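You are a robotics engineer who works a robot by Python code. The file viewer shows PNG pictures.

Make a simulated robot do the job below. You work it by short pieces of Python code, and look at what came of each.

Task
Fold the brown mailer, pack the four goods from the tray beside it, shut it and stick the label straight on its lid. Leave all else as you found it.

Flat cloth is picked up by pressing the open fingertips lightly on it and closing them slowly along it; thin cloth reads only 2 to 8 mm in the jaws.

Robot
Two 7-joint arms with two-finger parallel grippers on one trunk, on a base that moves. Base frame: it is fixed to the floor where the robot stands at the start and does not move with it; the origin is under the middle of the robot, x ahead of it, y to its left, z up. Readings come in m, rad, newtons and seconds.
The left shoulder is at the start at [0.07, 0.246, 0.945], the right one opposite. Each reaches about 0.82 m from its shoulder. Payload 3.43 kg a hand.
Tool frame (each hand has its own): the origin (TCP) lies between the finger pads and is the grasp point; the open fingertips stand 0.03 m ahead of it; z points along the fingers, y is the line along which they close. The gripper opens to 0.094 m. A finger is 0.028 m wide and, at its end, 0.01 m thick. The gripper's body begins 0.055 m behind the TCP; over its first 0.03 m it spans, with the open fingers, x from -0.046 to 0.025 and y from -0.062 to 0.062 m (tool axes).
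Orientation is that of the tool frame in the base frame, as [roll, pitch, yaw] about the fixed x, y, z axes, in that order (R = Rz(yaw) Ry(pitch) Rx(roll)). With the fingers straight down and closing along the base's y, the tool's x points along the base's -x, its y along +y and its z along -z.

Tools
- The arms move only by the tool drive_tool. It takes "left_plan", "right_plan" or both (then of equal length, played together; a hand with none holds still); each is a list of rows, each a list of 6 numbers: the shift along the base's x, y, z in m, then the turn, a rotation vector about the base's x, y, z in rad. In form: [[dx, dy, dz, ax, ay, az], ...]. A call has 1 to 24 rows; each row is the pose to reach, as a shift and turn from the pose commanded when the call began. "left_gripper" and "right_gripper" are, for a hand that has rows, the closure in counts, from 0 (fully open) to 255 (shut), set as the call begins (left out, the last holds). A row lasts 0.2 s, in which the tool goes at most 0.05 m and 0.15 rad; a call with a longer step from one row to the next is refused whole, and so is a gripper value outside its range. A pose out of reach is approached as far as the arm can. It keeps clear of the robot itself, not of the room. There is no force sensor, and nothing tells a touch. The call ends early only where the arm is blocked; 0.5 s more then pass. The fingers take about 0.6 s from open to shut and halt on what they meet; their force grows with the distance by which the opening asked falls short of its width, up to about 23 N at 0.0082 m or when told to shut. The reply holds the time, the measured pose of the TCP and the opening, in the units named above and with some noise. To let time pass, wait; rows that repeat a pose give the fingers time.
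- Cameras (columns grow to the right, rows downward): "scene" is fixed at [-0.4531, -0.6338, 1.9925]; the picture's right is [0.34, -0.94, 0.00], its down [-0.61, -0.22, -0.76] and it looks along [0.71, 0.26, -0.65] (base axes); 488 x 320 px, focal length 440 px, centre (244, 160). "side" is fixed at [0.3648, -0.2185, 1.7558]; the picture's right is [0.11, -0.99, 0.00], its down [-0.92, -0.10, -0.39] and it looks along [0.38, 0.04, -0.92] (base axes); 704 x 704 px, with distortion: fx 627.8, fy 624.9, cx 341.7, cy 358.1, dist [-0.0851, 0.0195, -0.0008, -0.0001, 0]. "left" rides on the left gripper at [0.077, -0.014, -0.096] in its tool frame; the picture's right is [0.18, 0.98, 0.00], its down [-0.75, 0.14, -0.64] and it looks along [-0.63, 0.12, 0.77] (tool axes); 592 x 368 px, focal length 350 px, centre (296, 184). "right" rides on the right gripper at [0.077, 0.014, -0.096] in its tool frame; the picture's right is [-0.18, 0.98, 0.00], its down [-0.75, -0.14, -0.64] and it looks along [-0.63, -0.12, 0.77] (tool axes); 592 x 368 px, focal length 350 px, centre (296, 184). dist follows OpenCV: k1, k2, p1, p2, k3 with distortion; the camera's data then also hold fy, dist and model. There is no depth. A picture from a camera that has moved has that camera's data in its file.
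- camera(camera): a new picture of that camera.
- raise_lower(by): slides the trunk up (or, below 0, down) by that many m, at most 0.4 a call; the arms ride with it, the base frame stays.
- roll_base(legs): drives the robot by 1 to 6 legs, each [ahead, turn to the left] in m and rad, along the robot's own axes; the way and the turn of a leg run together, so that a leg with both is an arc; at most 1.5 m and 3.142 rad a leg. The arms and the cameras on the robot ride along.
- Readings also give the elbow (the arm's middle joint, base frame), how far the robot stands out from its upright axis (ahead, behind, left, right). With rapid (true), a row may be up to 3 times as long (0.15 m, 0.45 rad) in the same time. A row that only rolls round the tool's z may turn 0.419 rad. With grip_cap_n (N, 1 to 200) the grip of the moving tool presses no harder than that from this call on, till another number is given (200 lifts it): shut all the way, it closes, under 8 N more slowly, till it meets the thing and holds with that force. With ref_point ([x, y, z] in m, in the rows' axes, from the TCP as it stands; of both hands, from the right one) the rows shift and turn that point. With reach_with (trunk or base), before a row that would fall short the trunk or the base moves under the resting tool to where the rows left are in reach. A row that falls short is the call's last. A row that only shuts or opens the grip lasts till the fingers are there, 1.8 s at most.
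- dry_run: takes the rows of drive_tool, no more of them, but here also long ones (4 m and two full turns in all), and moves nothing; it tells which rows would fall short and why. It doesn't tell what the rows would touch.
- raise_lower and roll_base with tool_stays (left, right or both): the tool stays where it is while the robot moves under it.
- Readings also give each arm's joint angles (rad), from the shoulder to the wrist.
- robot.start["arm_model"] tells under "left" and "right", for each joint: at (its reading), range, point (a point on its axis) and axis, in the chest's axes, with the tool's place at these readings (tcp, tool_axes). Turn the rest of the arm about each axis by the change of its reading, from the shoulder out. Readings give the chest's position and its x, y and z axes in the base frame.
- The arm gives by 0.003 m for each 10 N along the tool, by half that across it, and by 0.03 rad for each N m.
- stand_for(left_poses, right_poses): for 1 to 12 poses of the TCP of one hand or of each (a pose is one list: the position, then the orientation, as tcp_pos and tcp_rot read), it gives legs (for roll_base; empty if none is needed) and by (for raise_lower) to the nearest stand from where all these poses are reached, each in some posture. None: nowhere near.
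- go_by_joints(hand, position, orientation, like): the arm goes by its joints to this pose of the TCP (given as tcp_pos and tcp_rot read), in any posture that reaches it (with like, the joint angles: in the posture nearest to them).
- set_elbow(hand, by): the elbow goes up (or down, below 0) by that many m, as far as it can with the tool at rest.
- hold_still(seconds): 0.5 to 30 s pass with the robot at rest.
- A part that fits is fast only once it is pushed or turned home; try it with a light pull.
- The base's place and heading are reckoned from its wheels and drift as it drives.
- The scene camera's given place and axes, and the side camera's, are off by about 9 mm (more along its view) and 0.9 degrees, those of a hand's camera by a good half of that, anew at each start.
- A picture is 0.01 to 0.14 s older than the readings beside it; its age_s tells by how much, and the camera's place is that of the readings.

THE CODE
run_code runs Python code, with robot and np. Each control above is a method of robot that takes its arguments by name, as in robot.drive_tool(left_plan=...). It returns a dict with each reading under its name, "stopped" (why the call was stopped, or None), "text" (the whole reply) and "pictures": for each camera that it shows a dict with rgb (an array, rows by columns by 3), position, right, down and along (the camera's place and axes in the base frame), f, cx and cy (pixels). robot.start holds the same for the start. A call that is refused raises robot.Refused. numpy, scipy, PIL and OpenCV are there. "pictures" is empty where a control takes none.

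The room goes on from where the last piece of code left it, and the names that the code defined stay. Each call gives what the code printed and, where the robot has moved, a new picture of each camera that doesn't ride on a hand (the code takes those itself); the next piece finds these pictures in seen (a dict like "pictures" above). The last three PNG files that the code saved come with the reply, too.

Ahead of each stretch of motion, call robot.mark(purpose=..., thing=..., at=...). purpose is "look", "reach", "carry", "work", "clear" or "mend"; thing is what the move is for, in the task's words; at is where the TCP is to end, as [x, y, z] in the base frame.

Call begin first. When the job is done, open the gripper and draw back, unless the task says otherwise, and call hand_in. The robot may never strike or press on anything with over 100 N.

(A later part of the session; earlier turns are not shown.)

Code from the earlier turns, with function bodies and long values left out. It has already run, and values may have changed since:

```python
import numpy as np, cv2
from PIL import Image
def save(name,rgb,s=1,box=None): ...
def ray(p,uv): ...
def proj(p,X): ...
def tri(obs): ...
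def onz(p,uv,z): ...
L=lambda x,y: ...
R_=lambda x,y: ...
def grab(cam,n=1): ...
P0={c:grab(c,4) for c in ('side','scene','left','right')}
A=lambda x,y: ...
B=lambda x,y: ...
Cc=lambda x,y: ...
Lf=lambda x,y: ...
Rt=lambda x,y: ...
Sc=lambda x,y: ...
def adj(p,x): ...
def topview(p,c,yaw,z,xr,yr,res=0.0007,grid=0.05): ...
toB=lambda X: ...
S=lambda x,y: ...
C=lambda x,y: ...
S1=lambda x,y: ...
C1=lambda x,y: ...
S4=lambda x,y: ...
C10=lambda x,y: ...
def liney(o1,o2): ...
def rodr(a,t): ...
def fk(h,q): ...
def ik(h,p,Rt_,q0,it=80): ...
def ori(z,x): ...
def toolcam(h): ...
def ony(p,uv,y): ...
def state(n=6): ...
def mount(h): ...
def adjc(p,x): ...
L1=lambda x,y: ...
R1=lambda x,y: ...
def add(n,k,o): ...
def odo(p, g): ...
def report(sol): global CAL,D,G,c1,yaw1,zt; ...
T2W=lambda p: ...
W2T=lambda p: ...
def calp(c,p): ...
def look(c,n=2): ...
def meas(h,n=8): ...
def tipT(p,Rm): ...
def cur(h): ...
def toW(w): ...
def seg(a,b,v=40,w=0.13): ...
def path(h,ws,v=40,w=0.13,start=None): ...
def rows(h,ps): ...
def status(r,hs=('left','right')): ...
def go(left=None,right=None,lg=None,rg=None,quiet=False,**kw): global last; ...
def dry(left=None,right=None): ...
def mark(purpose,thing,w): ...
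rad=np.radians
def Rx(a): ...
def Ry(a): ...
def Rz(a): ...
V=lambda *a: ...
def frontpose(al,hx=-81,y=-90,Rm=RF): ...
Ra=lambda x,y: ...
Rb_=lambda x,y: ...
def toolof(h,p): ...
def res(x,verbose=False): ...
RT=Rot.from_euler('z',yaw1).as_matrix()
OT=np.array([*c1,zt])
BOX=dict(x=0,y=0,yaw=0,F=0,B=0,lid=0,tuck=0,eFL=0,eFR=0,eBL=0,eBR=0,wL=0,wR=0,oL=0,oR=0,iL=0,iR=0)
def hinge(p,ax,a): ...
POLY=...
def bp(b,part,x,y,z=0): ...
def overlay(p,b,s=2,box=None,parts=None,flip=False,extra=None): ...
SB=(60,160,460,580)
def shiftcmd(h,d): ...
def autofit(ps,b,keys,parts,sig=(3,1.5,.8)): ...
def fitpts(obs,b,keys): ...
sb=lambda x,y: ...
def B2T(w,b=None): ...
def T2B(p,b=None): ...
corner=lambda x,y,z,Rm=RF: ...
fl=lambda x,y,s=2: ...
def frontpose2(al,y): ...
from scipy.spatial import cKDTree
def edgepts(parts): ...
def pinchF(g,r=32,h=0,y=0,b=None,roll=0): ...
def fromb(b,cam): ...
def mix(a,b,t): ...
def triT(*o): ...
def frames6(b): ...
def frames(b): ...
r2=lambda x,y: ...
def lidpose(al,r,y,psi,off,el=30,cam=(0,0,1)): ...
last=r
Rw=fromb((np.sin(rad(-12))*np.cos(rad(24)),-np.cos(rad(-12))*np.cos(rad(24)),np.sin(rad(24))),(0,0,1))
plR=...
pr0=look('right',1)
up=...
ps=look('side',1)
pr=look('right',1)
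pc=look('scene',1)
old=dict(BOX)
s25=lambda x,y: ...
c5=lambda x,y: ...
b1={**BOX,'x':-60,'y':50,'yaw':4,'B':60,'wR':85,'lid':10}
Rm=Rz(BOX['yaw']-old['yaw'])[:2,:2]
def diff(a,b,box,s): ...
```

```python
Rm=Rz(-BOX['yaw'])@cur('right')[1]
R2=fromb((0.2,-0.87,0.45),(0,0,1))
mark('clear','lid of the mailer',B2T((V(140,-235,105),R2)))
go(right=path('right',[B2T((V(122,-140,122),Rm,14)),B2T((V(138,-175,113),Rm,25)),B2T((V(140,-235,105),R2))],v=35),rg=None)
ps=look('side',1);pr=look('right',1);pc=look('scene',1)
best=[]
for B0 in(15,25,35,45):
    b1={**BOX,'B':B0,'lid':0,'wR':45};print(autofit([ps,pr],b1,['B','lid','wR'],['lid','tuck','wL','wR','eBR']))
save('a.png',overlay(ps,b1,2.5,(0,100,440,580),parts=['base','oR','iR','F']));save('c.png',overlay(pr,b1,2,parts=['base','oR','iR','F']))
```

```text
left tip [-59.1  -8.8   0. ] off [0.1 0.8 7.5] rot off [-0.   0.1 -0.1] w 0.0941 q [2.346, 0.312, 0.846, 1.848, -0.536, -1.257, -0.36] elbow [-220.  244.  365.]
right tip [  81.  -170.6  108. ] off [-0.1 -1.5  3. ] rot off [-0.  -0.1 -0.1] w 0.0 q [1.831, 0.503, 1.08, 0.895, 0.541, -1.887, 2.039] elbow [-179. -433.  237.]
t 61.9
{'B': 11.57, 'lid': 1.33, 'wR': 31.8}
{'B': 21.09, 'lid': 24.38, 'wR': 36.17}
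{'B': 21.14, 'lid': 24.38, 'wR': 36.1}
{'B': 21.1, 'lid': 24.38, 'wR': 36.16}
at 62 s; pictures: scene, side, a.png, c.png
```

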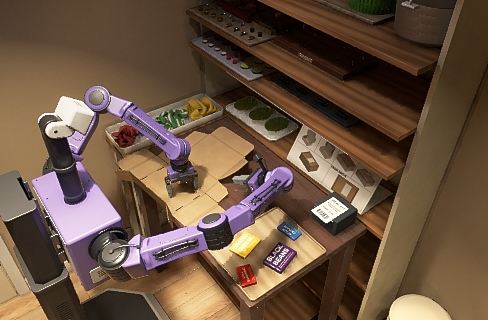

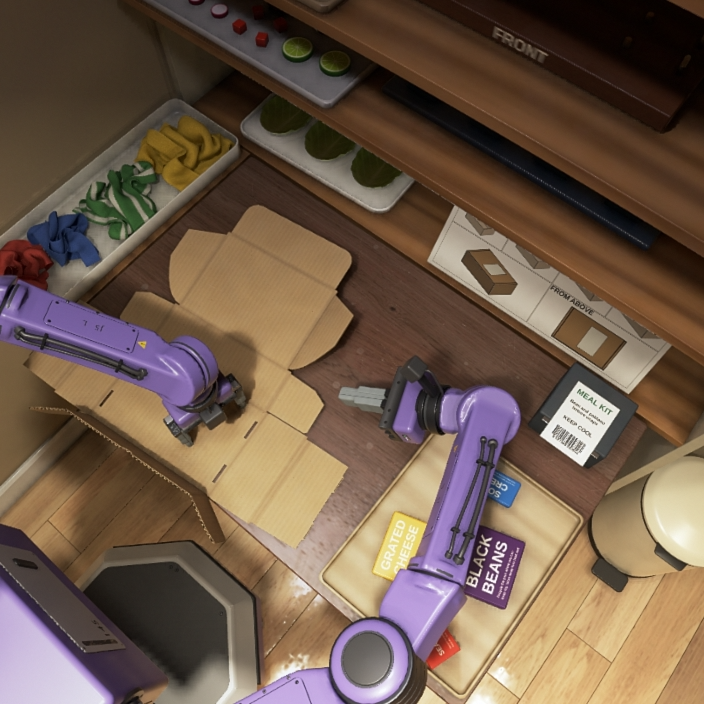

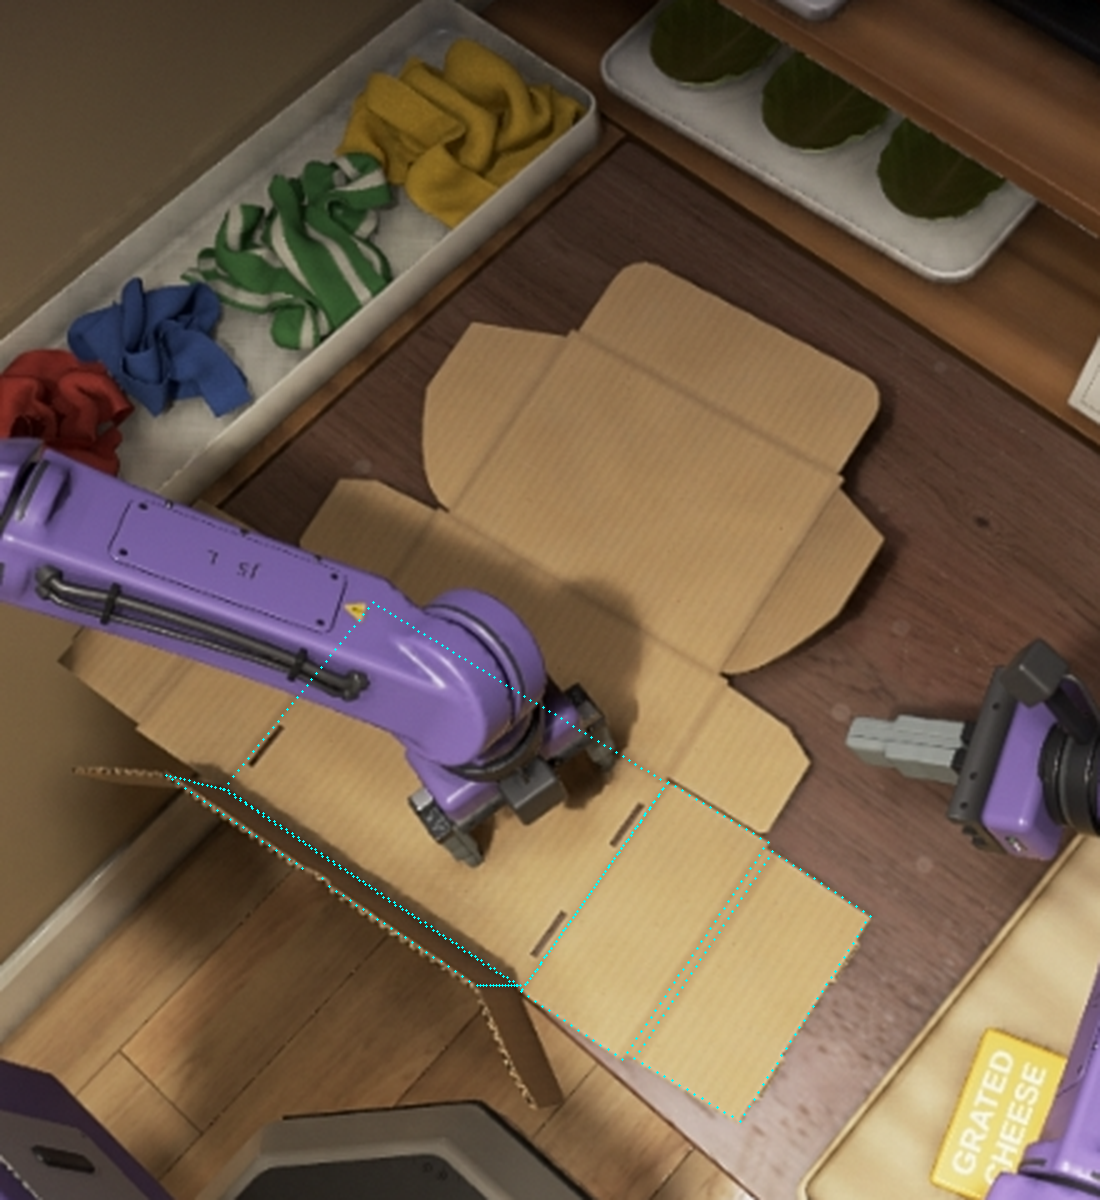

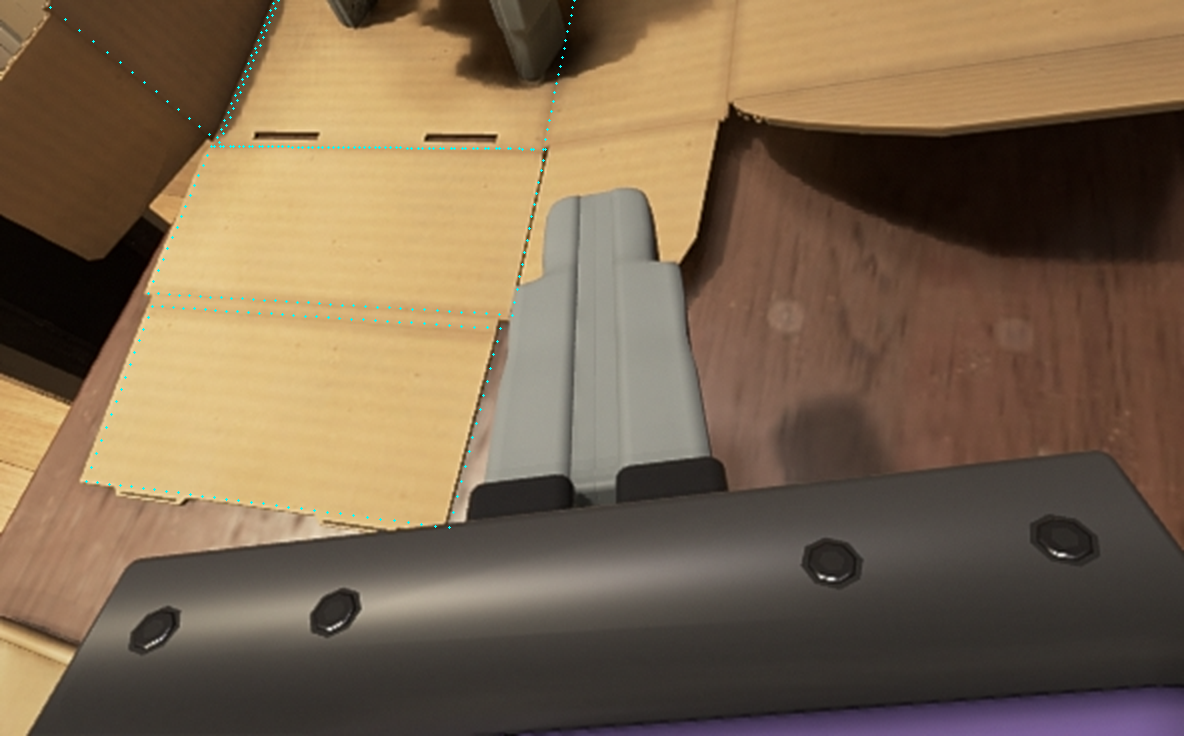

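```python
b1={**BOX,'B':14,'lid':0,'wR':35}
b1.update(fitpts([(pr,r2(255,136),'base',(-60.3,-119.7)),(pr,r2(496,138),'base',(59.7,-119.7)),(pr,r2(81,481),'iR',(-76,-287.5)),(ps,s25(871,917),'iR',(76,-287.5)),(ps,s25(741,1119),'iR',(-76,-287.5)),(ps,s25(250,765),'base',(-60.3,119.7)),
 (ps,s25(471,323),'wL',(289,183)),(ps,s25(883,540),'wR',(289,-183.5)),(ps,s25(809,764),'eBR',(142,-200.5)),(ps,s25(342,479),'eBL',(142,200.5)),(ps,s25(843,479),'lid',(319,-115.5)),(ps,s25(573,330),'lid',(319,115.5)),(pr,r2(945,131),'wR',(228,-183.5)),(pr,r2(731,103),'lid',(161.5,-116)),(pr,r2(698,236),'eBR',(153.5,-177))],b1,['x','y','yaw','B','lid','wR']));print(b1)
BOX.update(b1)
def chest(): 
    return np.array(last['chest position']),np.array(last['chest axes']).T
def iktrack(h,ws,q0=None,show=True):
    cp,cR=chest();q=np.array(q0 if q0 is not None else last[h+'_joint angles']);out=[]
    for w in ws:
        p,Rm=toW(w);q,e,pts=ik(h,cR.T@(p-cp),cR.T@Rm,q);out.append((q,e))
        if show: print('  err %.3f'%e,q.round(2),'elbow',W2T(cp+cR@pts[3]).round(0),'wrist',W2T(cp+cR@pts[5]).round(0))
    return out
def earB(al,be,psi,camup=True,u=42,e=22,s=-1):
    "pinch on a back ear: wall angle al, ear bend be, in-plane slant psi; tip u from the wall hinge, e from the ear crease"
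    U=V(np.cos(rad(al)),0,np.sin(rad(al)));N=V(-np.sin(rad(al)),0,np.cos(rad(al)));E=np.cos(rad(be))*V(0,s,0)+np.sin(rad(be))*N
    b=np.cos(rad(psi))*E+np.sin(rad(psi))*U
    return B2T((V(81,s*122.5,-1.2)+u*U+e*E,fromb(b,U if camup else -U)))
for camup in(True,False):
  for psi in(15,30):
    print('camup',camup,'psi',psi)
    ws=[earB(a,b,psi,camup) for a,b in[(20,25),(45,15),(70,5),(90,0),(115,0),(138,-10)]]
    q=iktrack('right',path('right',ws[:1],w=0.2),show=False)[-1][0];iktrack('right',ws,q)
```

```text
res [ 15.1  12.3  16.6  25.2  -0.8  14.9 -25.3   7.8 -33.4   3.8 -16.7 -15.2 -10.9 -10.9 -18.2   3.5 -23.9   5.8 -16.6 -13.2 -14.8   4.1 -12.5  -7.4  11.9   3.5
   1.5   3.8 -11.7  20.9]
{'x': -53.83, 'y': 29.88, 'yaw': 1.4, 'F': 77.43, 'B': 39.77, 'lid': -28.23, 'tuck': 0, 'eFL': -34, 'eFR': -33.35, 'eBL': 0, 'eBR': 0, 'wL': 0, 'wR': 39.16, 'oL': 0, 'oR': 0, 'iL': 0, 'iR': 0}
camup True psi 15
  err 0.000 [ 1.95  0.49  0.75  1.28  0.57 -1.23  2.94] elbow [-184. -432.  261.] wrist [  94. -302.  126.]
  err 0.000 [ 1.91  0.66  0.87  1.46  0.5  -1.05  2.4 ] elbow [-203. -473.  245.] wrist [  63. -316.  112.]
  err 0.000 [ 1.81  0.75  1.    1.51  0.44 -1.04  1.93] elbow [-213. -493.  220.] wrist [  50. -324.   99.]
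  err 0.000 [ 1.77  0.82  1.07  1.58  0.36 -0.99  1.59] elbow [-223. -507.  210.] wrist [  36. -325.   98.]
  err 0.000 [ 1.69  0.95  1.16  1.77  0.23 -0.76  1.1 ] elbow [-248. -534.  193.] wrist [  -6. -326.   88.]
  err 0.000 [ 1.68  0.97  1.2   1.79  0.07 -0.77  0.81] elbow [-251. -536.  191.] wrist [ -11. -323.   95.]
camup True psi 30
  err 0.007 [ 2.   -0.06  0.    0.96  1.57 -1.93  2.99] elbow [-164. -296.  277.] wrist [ 140. -282.  135.]
  err 0.000 [ 2.17 -0.08 -0.04  1.23  1.62 -1.74  2.35] elbow [-183. -293.  320.] wrist [ 104. -294.  145.]
  err 0.000 [ 2.28 -0.09 -0.06  1.44  1.68 -1.64  1.74] elbow [-200. -289.  347.] wrist [  70. -301.  148.]
  err 0.000 [ 2.38 -0.13 -0.08  1.62  1.76 -1.54  1.26] elbow [-218. -280.  369.] wrist [  35. -303.  151.]
  err 0.000 [ 2.5  -0.16 -0.07  1.9   1.99 -1.4   0.58] elbow [-243. -270.  393.] wrist [ -29. -305.  136.]
  err 0.000 [ 2.52 -0.22 -0.08  2.    2.12 -1.41  0.06] elbow [-250. -254.  396.] wrist [ -53. -302.  128.]
camup False psi 15
  err 0.000 [ 1.59  0.66  1.37  1.28 -0.05 -1.26  0.16] elbow [-192. -468.  181.] wrist [  94. -302.  126.]
  err 0.000 [ 1.47  0.79  1.52  1.46 -0.13 -1.09 -0.34] elbow [-215. -499.  157.] wrist [  63. -316.  112.]
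  err 0.000 [ 1.33  0.83  1.68  1.51 -0.14 -1.09 -0.82] elbow [-228. -508.  133.] wrist [  51. -324.   99.]
  err 0.000 [ 1.25  0.87  1.76  1.58 -0.21 -1.06 -1.15] elbow [-239. -517.  122.] wrist [  36. -325.   98.]
  err 0.000 [ 1.12  0.97  1.87  1.77 -0.35 -0.86 -1.58] elbow [-267. -537.  108.] wrist [  -6. -326.   88.]
  err 0.000 [ 1.08  0.97  1.92  1.79 -0.47 -0.91 -1.88] elbow [-269. -537.  103.] wrist [ -10. -323.   95.]
camup False psi 30
  err 0.000 [ 1.58  0.42  1.37  0.9   0.15 -1.77  0.33] elbow [-162. -404.  180.] wrist [ 147. -280.  135.]
  err 0.000 [ 1.57  0.63  1.45  1.23 -0.08 -1.44 -0.15] elbow [-187. -459.  180.] wrist [ 104. -294.  145.]
  err 0.000 [ 1.51  0.75  1.56  1.44 -0.25 -1.26 -0.58] elbow [-207. -490.  168.] wrist [  70. -301.  148.]
  err 0.000 [ 1.47  0.85  1.62  1.62 -0.42 -1.09 -0.88] elbow [-227. -513.  162.] wrist [  35. -303.  151.]
  err 0.000 [ 1.39  1.02  1.66  1.9  -0.73 -0.73 -1.19] elbow [-263. -544.  152.] wrist [ -29. -305.  137.]
  err 0.000 [ 1.32  1.06  1.7   2.   -0.92 -0.64 -1.53] elbow [-276. -552.  144.] wrist [ -53. -302.  128.]
at 62 s; pictures: none, as the robot has not moved
```

```python
s25=lambda x,y:(x/2.5,y/2.5+100)
b1={**BOX,'x':-87.8,'y':46,'yaw':7.4,'B':14,'lid':0,'wR':35}
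b1.update(fitpts([(pr,r2(255,136),'base',(-60.3,-119.7)),(pr,r2(496,138),'base',(59.7,-119.7)),(pr,r2(81,481),'iR',(-76,-287.5)),(ps,s25(871,917),'iR',(76,-287.5)),(ps,s25(741,1119),'iR',(-76,-287.5)),(ps,s25(250,765),'base',(-60.3,119.7)),
 (ps,s25(471,323),'wL',(289,183)),(ps,s25(883,540),'wR',(289,-183.5)),(ps,s25(809,764),'eBR',(142,-200.5)),(ps,s25(342,479),'eBL',(142,200.5)),(ps,s25(843,479),'lid',(319,-115.5)),(ps,s25(573,330),'lid',(319,115.5)),(pr,r2(945,131),'wR',(228,-183.5)),(pr,r2(731,103),'lid',(161.5,-116)),(pr,r2(698,236),'eBR',(153.5,-177))],b1,['x','y','yaw','B','lid','wR']));print(b1)
BOX.update(b1)
print('right tip',T2B(cur('right')[0]),'left',T2B(cur('left')[0]))
for psi in(15,25):
    print('psi',psi)
    ws=[earB(a,b,psi) for a,b in[(25,20),(45,15),(70,5),(90,0),(115,0),(138,-5)]]
    q=iktrack('right',path('right',ws[:1],w=0.2),show=False)[-1][0];iktrack('right',ws,q)
    dry(right=path('right',ws[:1],w=0.2)+ws[1:])
```

```text
res [ 1.6  0.2  1.7  0.3  2.5  0.3  0.1  0.  -0.3  1.2  0.6  0.6  1.6  1.3  1.  -0.3  0.6 -0.7 -0.5  0.3 -0.1  1.4 -0.3  1.7 -2.6 -0.3  0.9 -1.6 -0.5  0.8]
{'x': -86.78, 'y': 46.13, 'yaw': 7.13, 'F': 77.43, 'B': 13.67, 'lid': -4.06, 'tuck': 0, 'eFL': -34, 'eFR': -33.35, 'eBL': 0, 'eBR': 0, 'wL': 0, 'wR': 33.65, 'oL': 0, 'oR': 0, 'iL': 0, 'iR': 0}
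right tip [ 139.9611 -234.3643  105.    ] left [ 20.4502 -58.701   -7.5   ]
psi 15
  err 0.000 [ 1.9   0.47  0.82  1.29  0.59 -1.28  2.81] elbow [-178. -425.  249.] wrist [  91. -277.  113.]
  err 0.000 [ 1.9   0.59  0.88  1.45  0.52 -1.1   2.4 ] elbow [-193. -457.  246.] wrist [  64. -287.  112.]
  err 0.000 [ 1.8   0.69  1.01  1.5   0.46 -1.1   1.94] elbow [-202. -478.  221.] wrist [  52. -295.   99.]
  err 0.000 [ 1.76  0.75  1.08  1.57  0.37 -1.05  1.6 ] elbow [-211. -493.  211.] wrist [  38. -298.   98.]
  err 0.000 [ 1.69  0.89  1.16  1.76  0.24 -0.82  1.11] elbow [-235. -522.  194.] wrist [  -4. -303.   88.]
  err 0.000 [ 1.6   0.95  1.25  1.83  0.13 -0.75  0.73] elbow [-247. -533.  179.] wrist [ -22. -305.   80.]
every row is in reach
psi 25
  err 0.000 [ 1.85  0.34  0.82  1.06  0.63 -1.57  2.99] elbow [-164. -390.  239.] wrist [ 124. -261.  125.]
  err 0.000 [ 1.93  0.48  0.84  1.31  0.5  -1.3   2.57] elbow [-181. -427.  257.] wrist [  90. -271.  135.]
  err 0.000 [ 1.91  0.61  0.93  1.46  0.38 -1.15  2.08] elbow [-195. -459.  249.] wrist [  64. -281.  132.]
  err 0.000 [ 1.91  0.71  0.98  1.6   0.25 -0.99  1.72] elbow [-211. -484.  245.] wrist [  36. -285.  134.]
  err 0.000 [ 1.87  0.89  1.04  1.86  0.06 -0.65  1.26] elbow [-241. -522.  227.] wrist [ -20. -292.  121.]
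  err 0.000 [ 1.74  0.99  1.15  1.97 -0.09 -0.5   0.84] elbow [-257. -541.  201.] wrist [ -51. -295.  103.]
every row is in reach
at 62 s; pictures: scene, side
```

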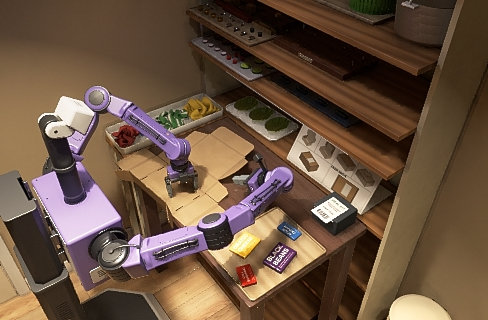

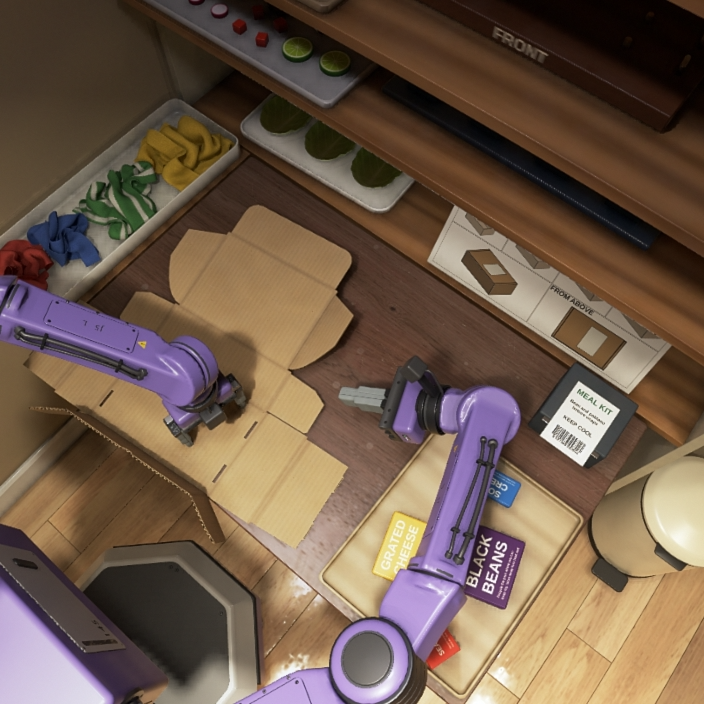

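```python
def boxpts(x,y,z,st=5):
    g=[np.linspace(a,b,max(2,int(round((b-a)/st))+1)) for a,b in(x,y,z)];P_=np.stack(np.meshgrid(*g,indexing='ij'),-1).reshape(-1,3)
    on=sum(((np.isclose(P_[:,i],g[i][0])|np.isclose(P_[:,i],g[i][-1])).astype(int)) for i in range(3));return P_,on
def cyl(r,z0,z1):
    a=np.linspace(0,2*np.pi,36,endpoint=False);zs=np.linspace(z0,z1,max(2,int((z1-z0)/7)+1))
    P_=np.array([(r*np.cos(t),r*np.sin(t),z) for z in zs for t in a]);return P_,np.where(np.isclose(P_[:,2],z0)|np.isclose(P_[:,2],z1),2,1)
def handparts(h,w):
    "tool frame, origin at the tip centre, mm"
    s=1 if h=='right' else -1;g=w/2;d={}
    for k,sg in(('f+',1),('f-',-1)):
        a=boxpts((-14,14),sorted((sg*(g+1.5),sg*(g+10))),(-17,0),3.5);b=boxpts((-14,14),sorted((sg*g,sg*(g+15))),(-85,-17),4.5)
        d[k]=(np.r_[a[0],b[0]],np.r_[a[1],b[1]])
    d['rail']=boxpts((-20,25),(-46,46),(-98,-85));d['body']=boxpts((-25,25),(-41,41),(-130,-98));d['knob']=boxpts((-46,-20),(-16,16),(-112,-82))
    d['ring']=cyl(39,-165,-130);d['wrist']=cyl(50,-260,-165)
    d['cam']=boxpts((68,100),(s*15-15,s*15+15),(-150,-118))
    return d
def drawhand(im,p,h,w,pose,s,box):
    for k,(P_,on) in handparts(h,w).items():
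        for u in (proj(p,T2W(P_[on>=2]@pose[1].T+pose[0]))-box[:2])*s: cv2.circle(im,(int(u[0]),int(u[1])),1,(0,255,0),-1)
    return im
from matplotlib.path import Path as MPath
def paneldist(Pw,M,poly):
    q=(Pw-M[:3,3])@M[:3,:3];L=np.array(poly,float);ins=MPath(L).contains_points(q[:,:2]);d2=np.full(len(q),1e9)
    for a,b in zip(L,np.roll(L,-1,0)):
        t=np.clip((q[:,:2]-a)@(b-a)/((b-a)@(b-a)),0,1);d2=np.minimum(d2,np.linalg.norm(q[:,:2]-a-t[:,None]*(b-a),axis=1))
    return np.hypot(np.where(ins,0,d2),np.maximum(np.abs(q[:,2]+1.2)-1.2,0))
OBST=dict(tray=((-140,195),(-572,-298),(-3,22)),bin=((-150,385),(328,545),(-3,55)),disp=((250,378),(-535,-408),(-3,75)),shelf=((335,800),(-700,560),(240,900)),wall=((-2000,900),(550,700),(-800,2000)))
def clear(h,w,pose,b,skip=(),lim=8,other=None):
    f=frames(b);out=[]
    for k,(P_,on) in handparts(h,w).items():
        Pw=P_[on>=1]@pose[1].T+pose[0];Pw=Pw
        for n in POLY:
            if (n in skip and k[0]=='f'): continue
            d=paneldist(Pw,f[n],POLY[n]).min()
            if d<lim: out.append('%s/%s %.0f'%(k,n,d))
        m=Pw[:,0]>-156
        if m.any() and Pw[m,2].min()+2.4<lim: out.append('%s/table %.1f'%(k,Pw[m,2].min()+2.4))
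        for n,B_ in OBST.items():
            B_=np.array(B_);d=np.linalg.norm(np.maximum(np.maximum(B_[:,0]-Pw,Pw-B_[:,1]),0),axis=1).min()
            if d<lim: out.append('%s/%s %.0f'%(k,n,d))
    if other:
        A_=np.concatenate([v[0] for v in handparts(h,w).values()])@pose[1].T+pose[0];O_=np.concatenate([v[0] for v in handparts(other[0],other[1]).values()])@other[2][1].T+other[2][0]
        d=cKDTree(O_).query(A_)[0].min()
        if d<50: out.append('other hand %.0f'%d)
    return out
bx=(140,290,540,480);im=overlay(ps,None,3.6,bx)
drawhand(im,ps,'right',0,tipT(*meas('right',1)[:2]),3.6,np.array(bx));drawhand(im,ps,'left',94,tipT(*meas('left',1)[:2]),3.6,np.array(bx));save('a.png',im)
bx=(150,125,310,215);im=overlay(pc,None,9,bx)
drawhand(im,pc,'right',0,tipT(*meas('right',1)[:2]),9,np.array(bx));drawhand(im,pc,'left',94,tipT(*meas('left',1)[:2]),9,np.array(bx));save('b.png',im)
```

```text
Traceback (most recent call last):
  File "code44", line 22, in <module>
    from matplotlib.path import Path as MPath
ModuleNotFoundError: No module named 'matplotlib'
at 62 s; pictures: none, as the robot has not moved
```

```python
def paneldist(Pw,M,poly):
    q=(Pw-M[:3,3])@M[:3,:3];L=np.array(poly,float);ins=np.zeros(len(q),bool);d2=np.full(len(q),1e9)
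    for a,b in zip(L,np.roll(L,-1,0)):
        t=np.clip((q[:,:2]-a)@(b-a)/((b-a)@(b-a)),0,1);d2=np.minimum(d2,np.linalg.norm(q[:,:2]-a-t[:,None]*(b-a),axis=1))
        if a[1]!=b[1]: ins^=((a[1]>q[:,1])!=(b[1]>q[:,1]))&(q[:,0]<(b[0]-a[0])*(q[:,1]-a[1])/(b[1]-a[1])+a[0])
    return np.hypot(np.where(ins,0,d2),np.maximum(np.abs(q[:,2]+1.2)-1.2,0))
OBST=dict(tray=((-140,195),(-572,-298),(-3,22)),bin=((-150,385),(328,545),(-3,55)),disp=((250,378),(-535,-408),(-3,75)),shelf=((335,800),(-700,560),(240,900)),wall=((-2000,900),(550,700),(-800,2000)))
def clear(h,w,pose,b,skip=(),lim=8,other=None):
    f=frames(b);out=[]
    for k,(P_,on) in handparts(h,w).items():
        Pw=P_[on>=1]@pose[1].T+pose[0]
        for n in POLY:
            if (n in skip and k[0]=='f'): continue
            d=paneldist(Pw,f[n],POLY[n]).min()
            if d<lim: out.append('%s/%s %.0f'%(k,n,d))
        m=Pw[:,0]>-156
        if m.any() and Pw[m,2].min()+2.4<lim: out.append('%s/table %.1f'%(k,Pw[m,2].min()+2.4))
        for n,B_ in OBST.items():
            B_=np.array(B_);d=np.linalg.norm(np.maximum(np.maximum(B_[:,0]-Pw,Pw-B_[:,1]),0),axis=1).min()
            if d<lim: out.append('%s/%s %.0f'%(k,n,d))
    if other:
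        A_=np.concatenate([v[0] for v in handparts(h,w).values()])@pose[1].T+pose[0];O_=np.concatenate([v[0] for v in handparts(other[0],other[1]).values()])@other[2][1].T+other[2][0]
        d=cKDTree(O_).query(A_)[0].min()
        if d<50: out.append('other hand %.0f'%d)
    return out
bx=(140,290,540,480);im=overlay(ps,None,3.6,bx)
drawhand(im,ps,'right',0,tipT(*meas('right',1)[:2]),3.6,np.array(bx));drawhand(im,ps,'left',94,tipT(*meas('left',1)[:2]),3.6,np.array(bx));save('a.png',im)
bx=(150,125,310,215);im=overlay(pc,None,9,bx)
drawhand(im,pc,'right',0,tipT(*meas('right',1)[:2]),9,np.array(bx));drawhand(im,pc,'left',94,tipT(*meas('left',1)[:2]),9,np.array(bx));save('b.png',im)
```

```text
at 62 s; pictures: a.png, b.png
```

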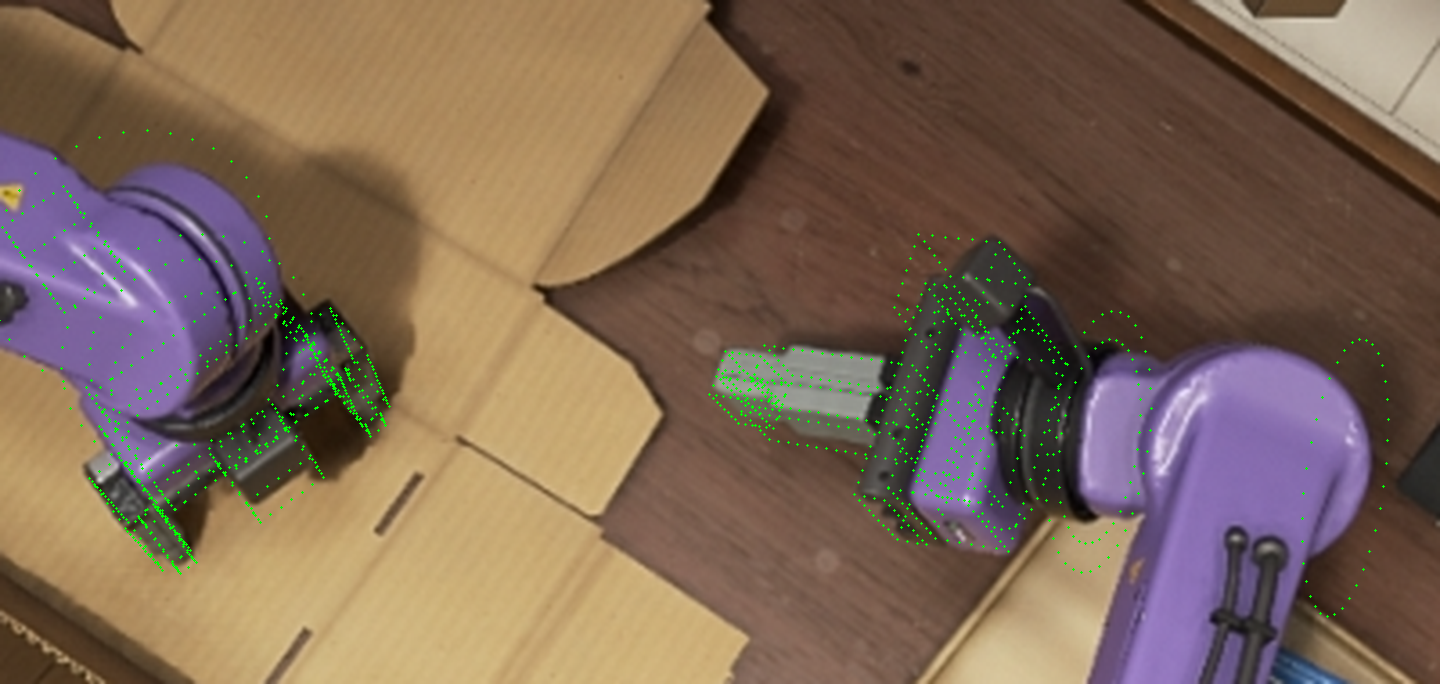

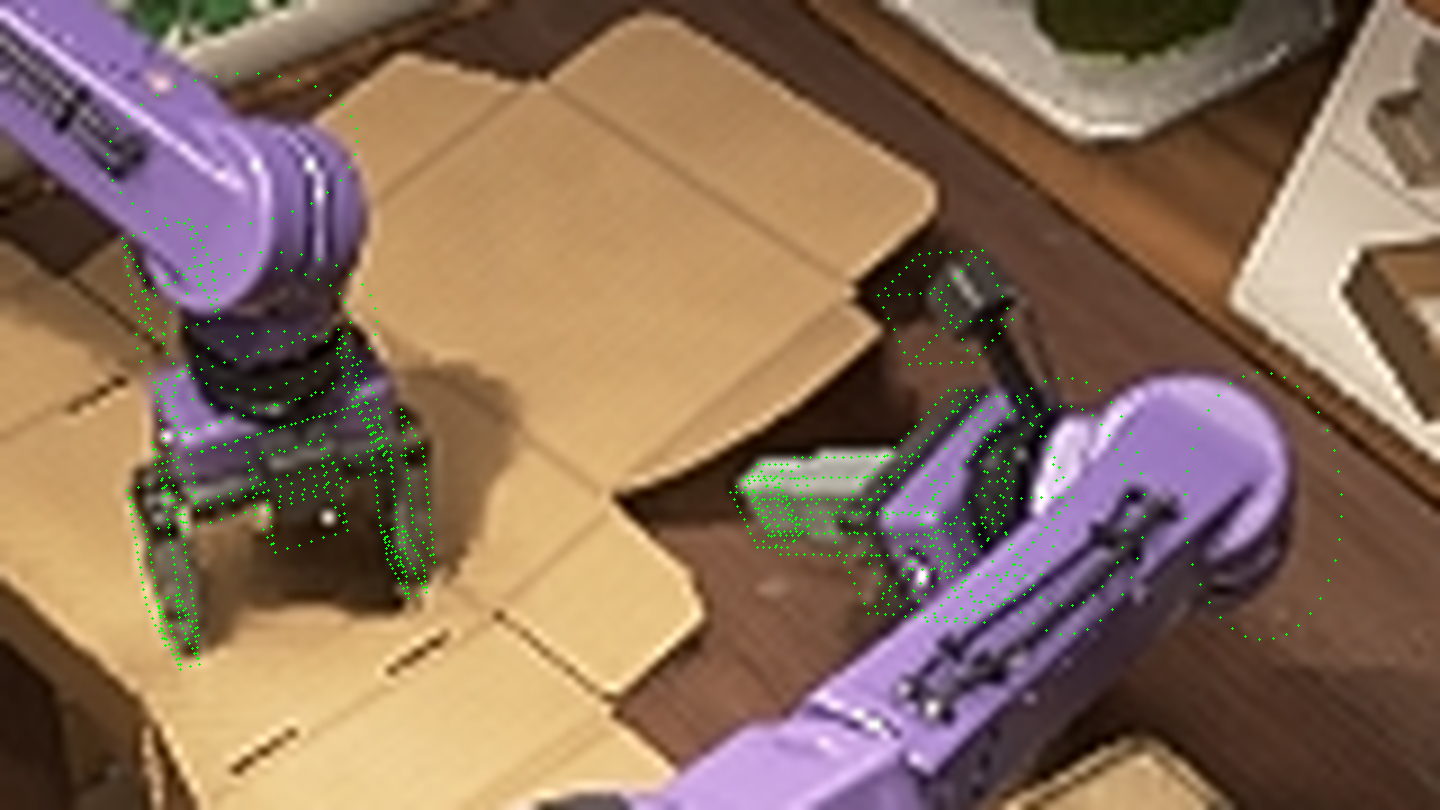

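```python
_hp=handparts
def handparts(h,w):
    d=_hp(h,w);s=1 if h=='right' else -1
    d['ring']=cyl(34,-175,-130);d['wrist']=cyl(45,-255,-175);d['cam']=boxpts((71,97),(s*15-12,s*15+12),(-148,-121));return d
def cnt(w): return int(round(255*(1-w/94)))
def bypad(P_,Rm,w):
    "pose whose lower pad tip edge is at P_ (box frame)"
    y=Rm[:,1]*np.sign(Rm[2,1]);return B2T((V(*P_)+y*(w/2+2),Rm))
def RB(al,be,psi): return Rz(-BOX['yaw'])@earB(al,be,psi)[1]
R0=RB(14,22,8)
ins=[bypad((147,-240,45),R0,30),bypad((147,-218,16),R0,30),bypad((147,-206,11.3),R0,30)]
ins2=[bypad((147,-189,11),R0,30),bypad((143,-183,22),R0,30),bypad((138,-176,33),RB(17,22,8),30),bypad((133,-160,27),RB(20,22,9),30),bypad((130,-144,20),RB(23,22,10),30)]
grip=earB(28,22,10,u=52,e=22)
for w in ins+ins2: print(T2B(w[0]).round(0),clear('right',30,w,BOX,lim=6))
print(T2B(grip[0]),clear('right',7,grip,{**BOX,'B':28,'eBR':22},skip=('eBR',)))
plR=path('right',[ins[0],ins[1]+(20,),ins[2]+(8,)],v=30,w=0.14)
dry(right=plR+ins2+[grip])
mark('reach','right back ear of the mailer',grip)
go(right=plR,rg=cnt(30))
pr=look('right',1);print(tipT(*meas('right',1)[:2])[0]-cur('right')[0])
save('a.png',overlay(pr,BOX,2.5,parts=['eBR','oR','B']));save('b.png',overlay(look('left',1),BOX,2.5,parts=['eBR','oR','B']))
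```

```text
[ 143. -234.   60.] []
[ 143. -212.   31.] []
[ 143. -200.   27.] ['f+/table 3.9']
[ 143. -183.   26.] ['f+/eBR 0', 'f+/table 3.6']
[ 139. -177.   37.] ['f+/eBR 0']
[ 133. -170.   48.] []
[ 128. -154.   42.] ['f+/eBR 6']
[ 124. -138.   35.] ['f+/eBR 0']
[ 123.0442 -142.898    30.4892] []
every row is in reach
left tip [-59.2  -8.6   0. ] off [-0.   0.9  7.5] rot off [-0.   0.1 -0.1] w 0.094 q [2.346, 0.312, 0.846, 1.848, -0.534, -1.257, -0.36] elbow [-220.  244.  365.]
right tip [  79.8 -135.8   24.7] off [-0.2 -1.6 -1.9] rot off [ 0.1 -0.  -0.1] w 0.0298 q [1.944, 0.419, 0.595, 1.145, 0.878, -1.459, 2.927] elbow [-175. -418.  259.]
t 65.3
[ 1.0393 -0.358  -2.4451]
at 65 s; pictures: scene, side, a.png, b.png
```

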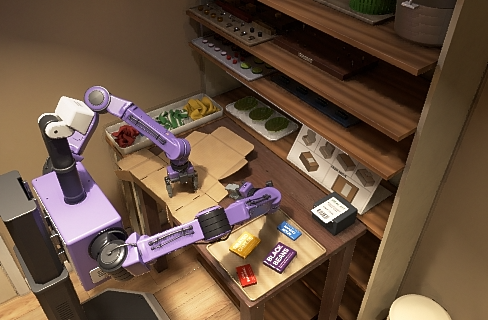

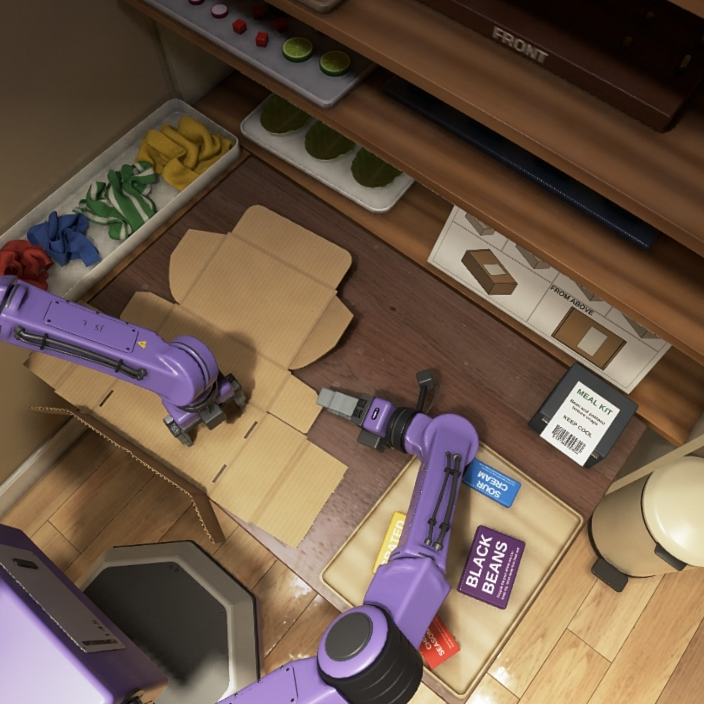

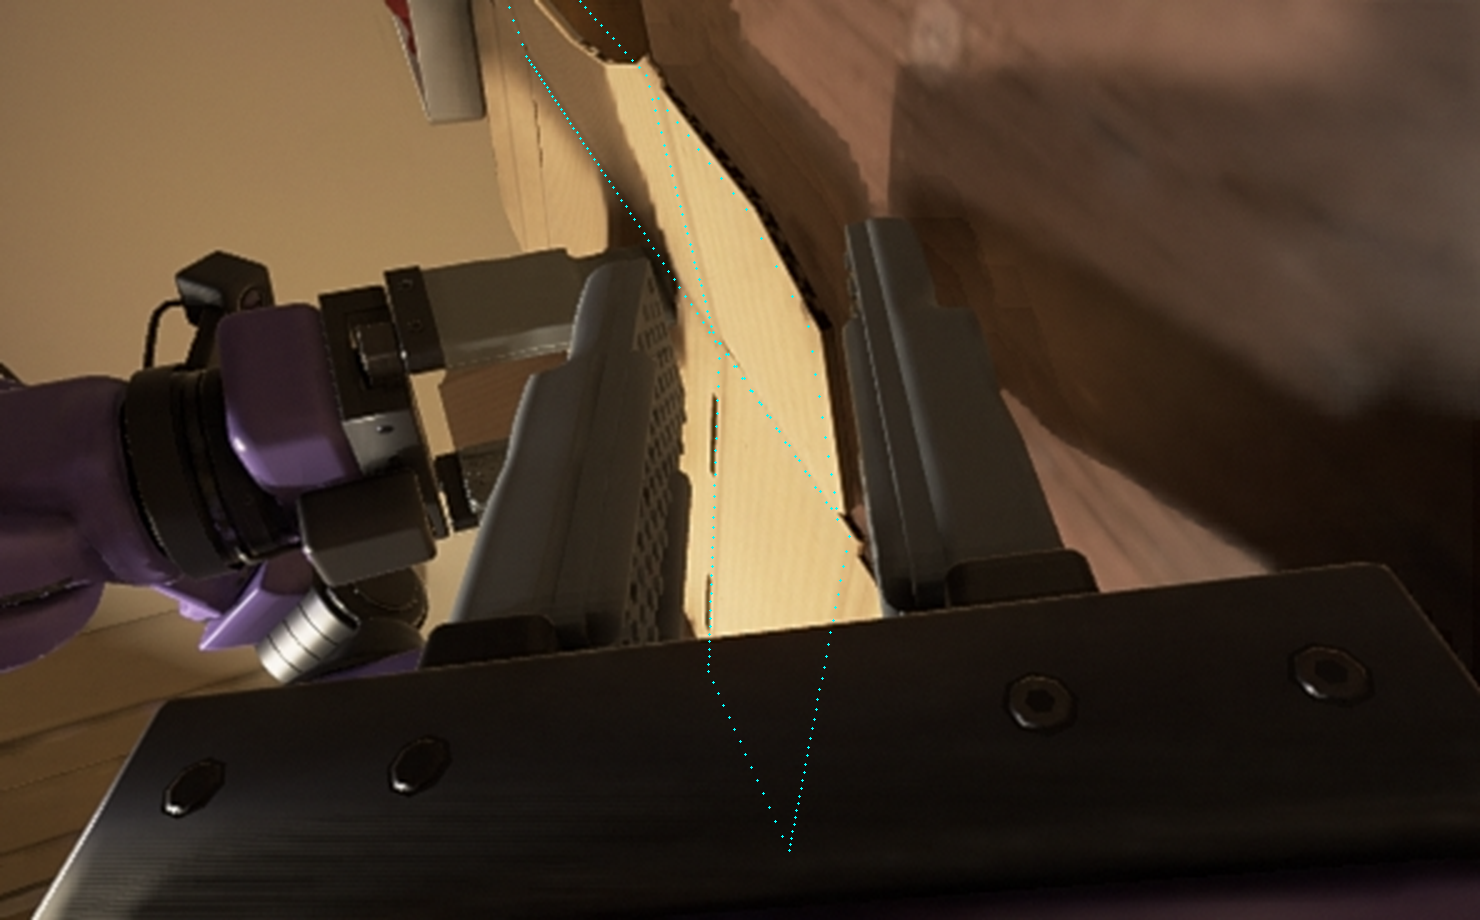

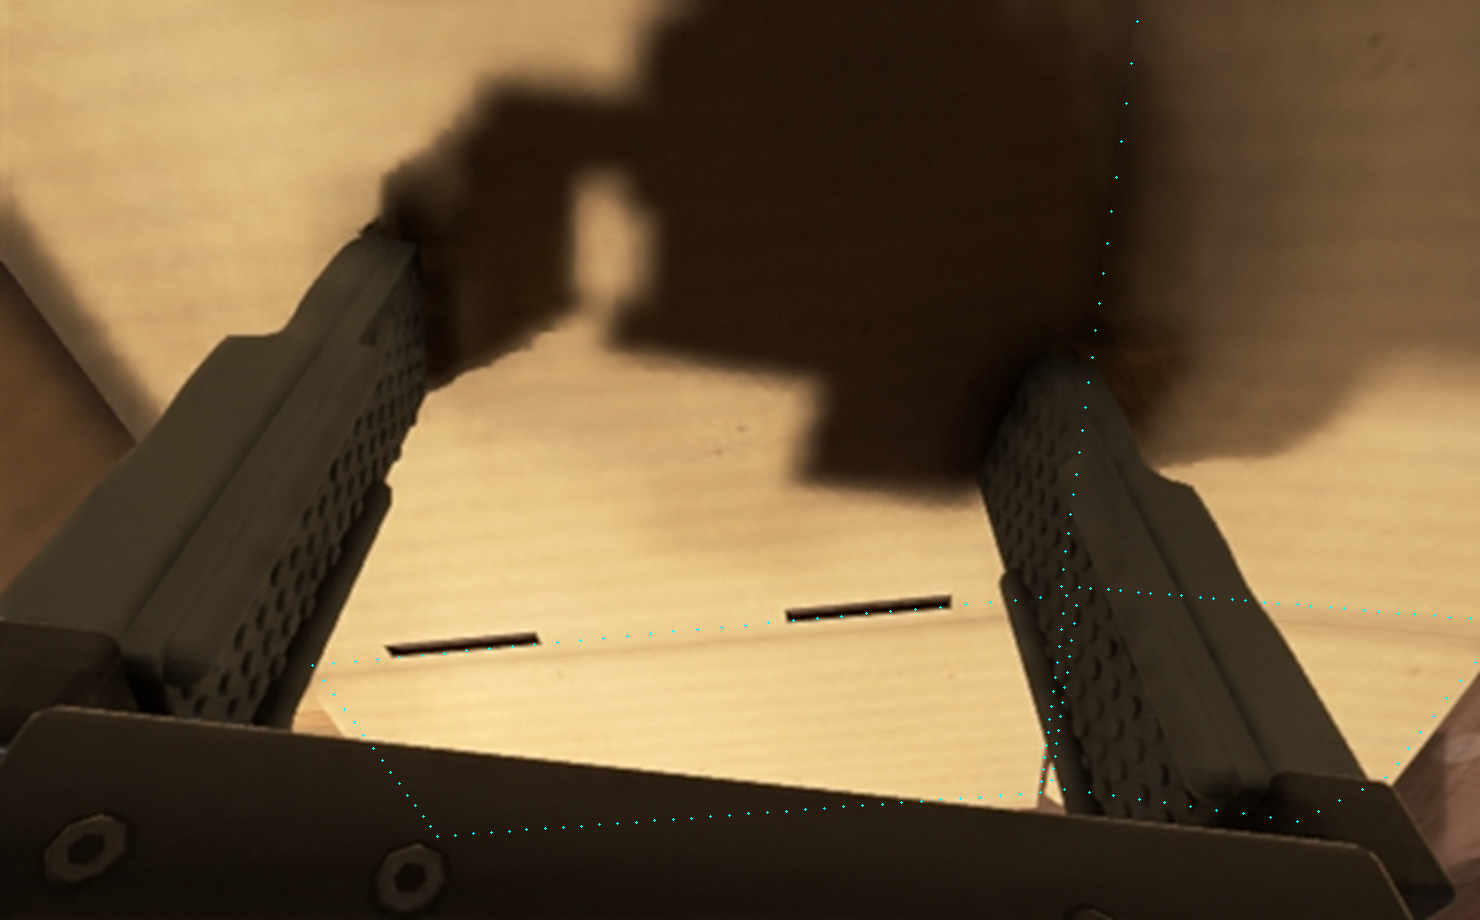

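```python
pl_=look('left',1);ps=look('side',1);q25=lambda x,y:(x/2.5,y/2.5)
ob=[(pl_,q25(388,651),'base',(-60.3,-119.7)),(pl_,q25(538,638),'base',(-26.8,-119.7)),(pl_,q25(787,616),'base',(26.5,-119.7)),(pl_,q25(951,602),'base',(59.7,-119.7)),
(pr,q25(820,330),'eBR',(142,-200.5)),(pr,q25(748,207),'eBR',(153.5,-177)),(pr,q25(862,542),'oR',(82.5,-205)),(pr,q25(716,395),'base',(59.7,-119.7)),(pr,q25(714,475),'base',(26.5,-119.7)),(pr,q25(709,575),'base',(-26.8,-119.7))]
bh=fitpts(ob,BOX,['x','y','yaw','B']);print('hands',bh)
print('left only',fitpts(ob[:4],BOX,['x','y','yaw']),'right only',fitpts(ob[4:],BOX,['x','y','B']))
bs=fitpts([(ps,s25(871,917),'iR',(76,-287.5)),(ps,s25(741,1119),'iR',(-76,-287.5)),(ps,s25(250,765),'base',(-60.3,119.7)),(ps,s25(534,955),'base',(-60.3,-119.7)),(ps,s25(641,804),'base',(59.7,-119.7)),(ps,s25(668,781),'base',(83,-124)),(ps,s25(137,729),'oL',(-83.5,204.5))],BOX,['x','y','yaw']);print('side',bs)
```

```text
res [ 3.7 -0.1  2.4 -1.   0.7 -2.3 -0.9 -3.3 -1.8 -0.8  2.2  2.5 -3.6  1.  -1.3  2.4 -1.2  1.8 -0.1  3.1]
hands {'x': -89.82, 'y': 43.05, 'yaw': 7.93, 'B': 12.65}
res [ 1.8 -0.9  1.1 -0.7 -0.4 -0.1 -2.4  0.1]
res [-1.4 -1.   1.   0.6  0.   0.6  0.2 -0.3 -0.  -0.6  0.6  1.1]
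left only {'x': -87.13, 'y': 42.48, 'yaw': 6.32} right only {'x': -83.12, 'y': 41.89, 'B': 14.73}
res [-0.1 -0.3 -0.6  0.8  0.4  0.2  0.2  0.1  0.4 -0.1 -0.2 -0.9 -0.1  0.2]
side {'x': -86.49, 'y': 46.83, 'yaw': 7.11}
at 65 s; pictures: none, as the robot has not moved
```

```python
def shiftframe(dx,dy,dyaw=0,about=(0,0)):
    "the table frame is moved within the odometry frame"
    global OT,RT,G
    Rm=Rz(dyaw);c=T2W([*about,0]);t=RT@V(dx,dy,0)/1000;mv=lambda p:Rm@(p-c)+c+t
    OT=mv(OT);RT=Rm@RT
    g0=V(.16+G[0],.26+G[1],0);g1=mv(g0);G=V(g1[0]-.16,g1[1]-.26,G[2]+rad(dyaw))
shiftframe(0.3,-4.5,-0.3,about=(-30,-90))
BOX.update(x=-86.5,y=46.7,yaw=7.1,B=14)
print(T2B(cur('right')[0]))
ins2=[bypad((147,-194,11.3),R0,30),bypad((146,-188,12),R0,30),bypad((143,-183,22),R0,30),bypad((138,-176,33),RB(17,22,8),30),bypad((133,-160,28),RB(20,22,9),30),bypad((130,-145,21.5),RB(23,22,10),30)]
grip=earB(28,22,10,u=52,e=22)
go(right=ins2,quiet=True)
pr0=look('right',1)
save('b.png',overlay(pr0,None,2))
save('a.png',overlay(look('side',1),BOX,3,SB,parts=['base','oR','iR','F']))
```

```text
[ 143.4773 -195.0397   26.5939]
at 68 s; pictures: scene, side, b.png, a.png
```

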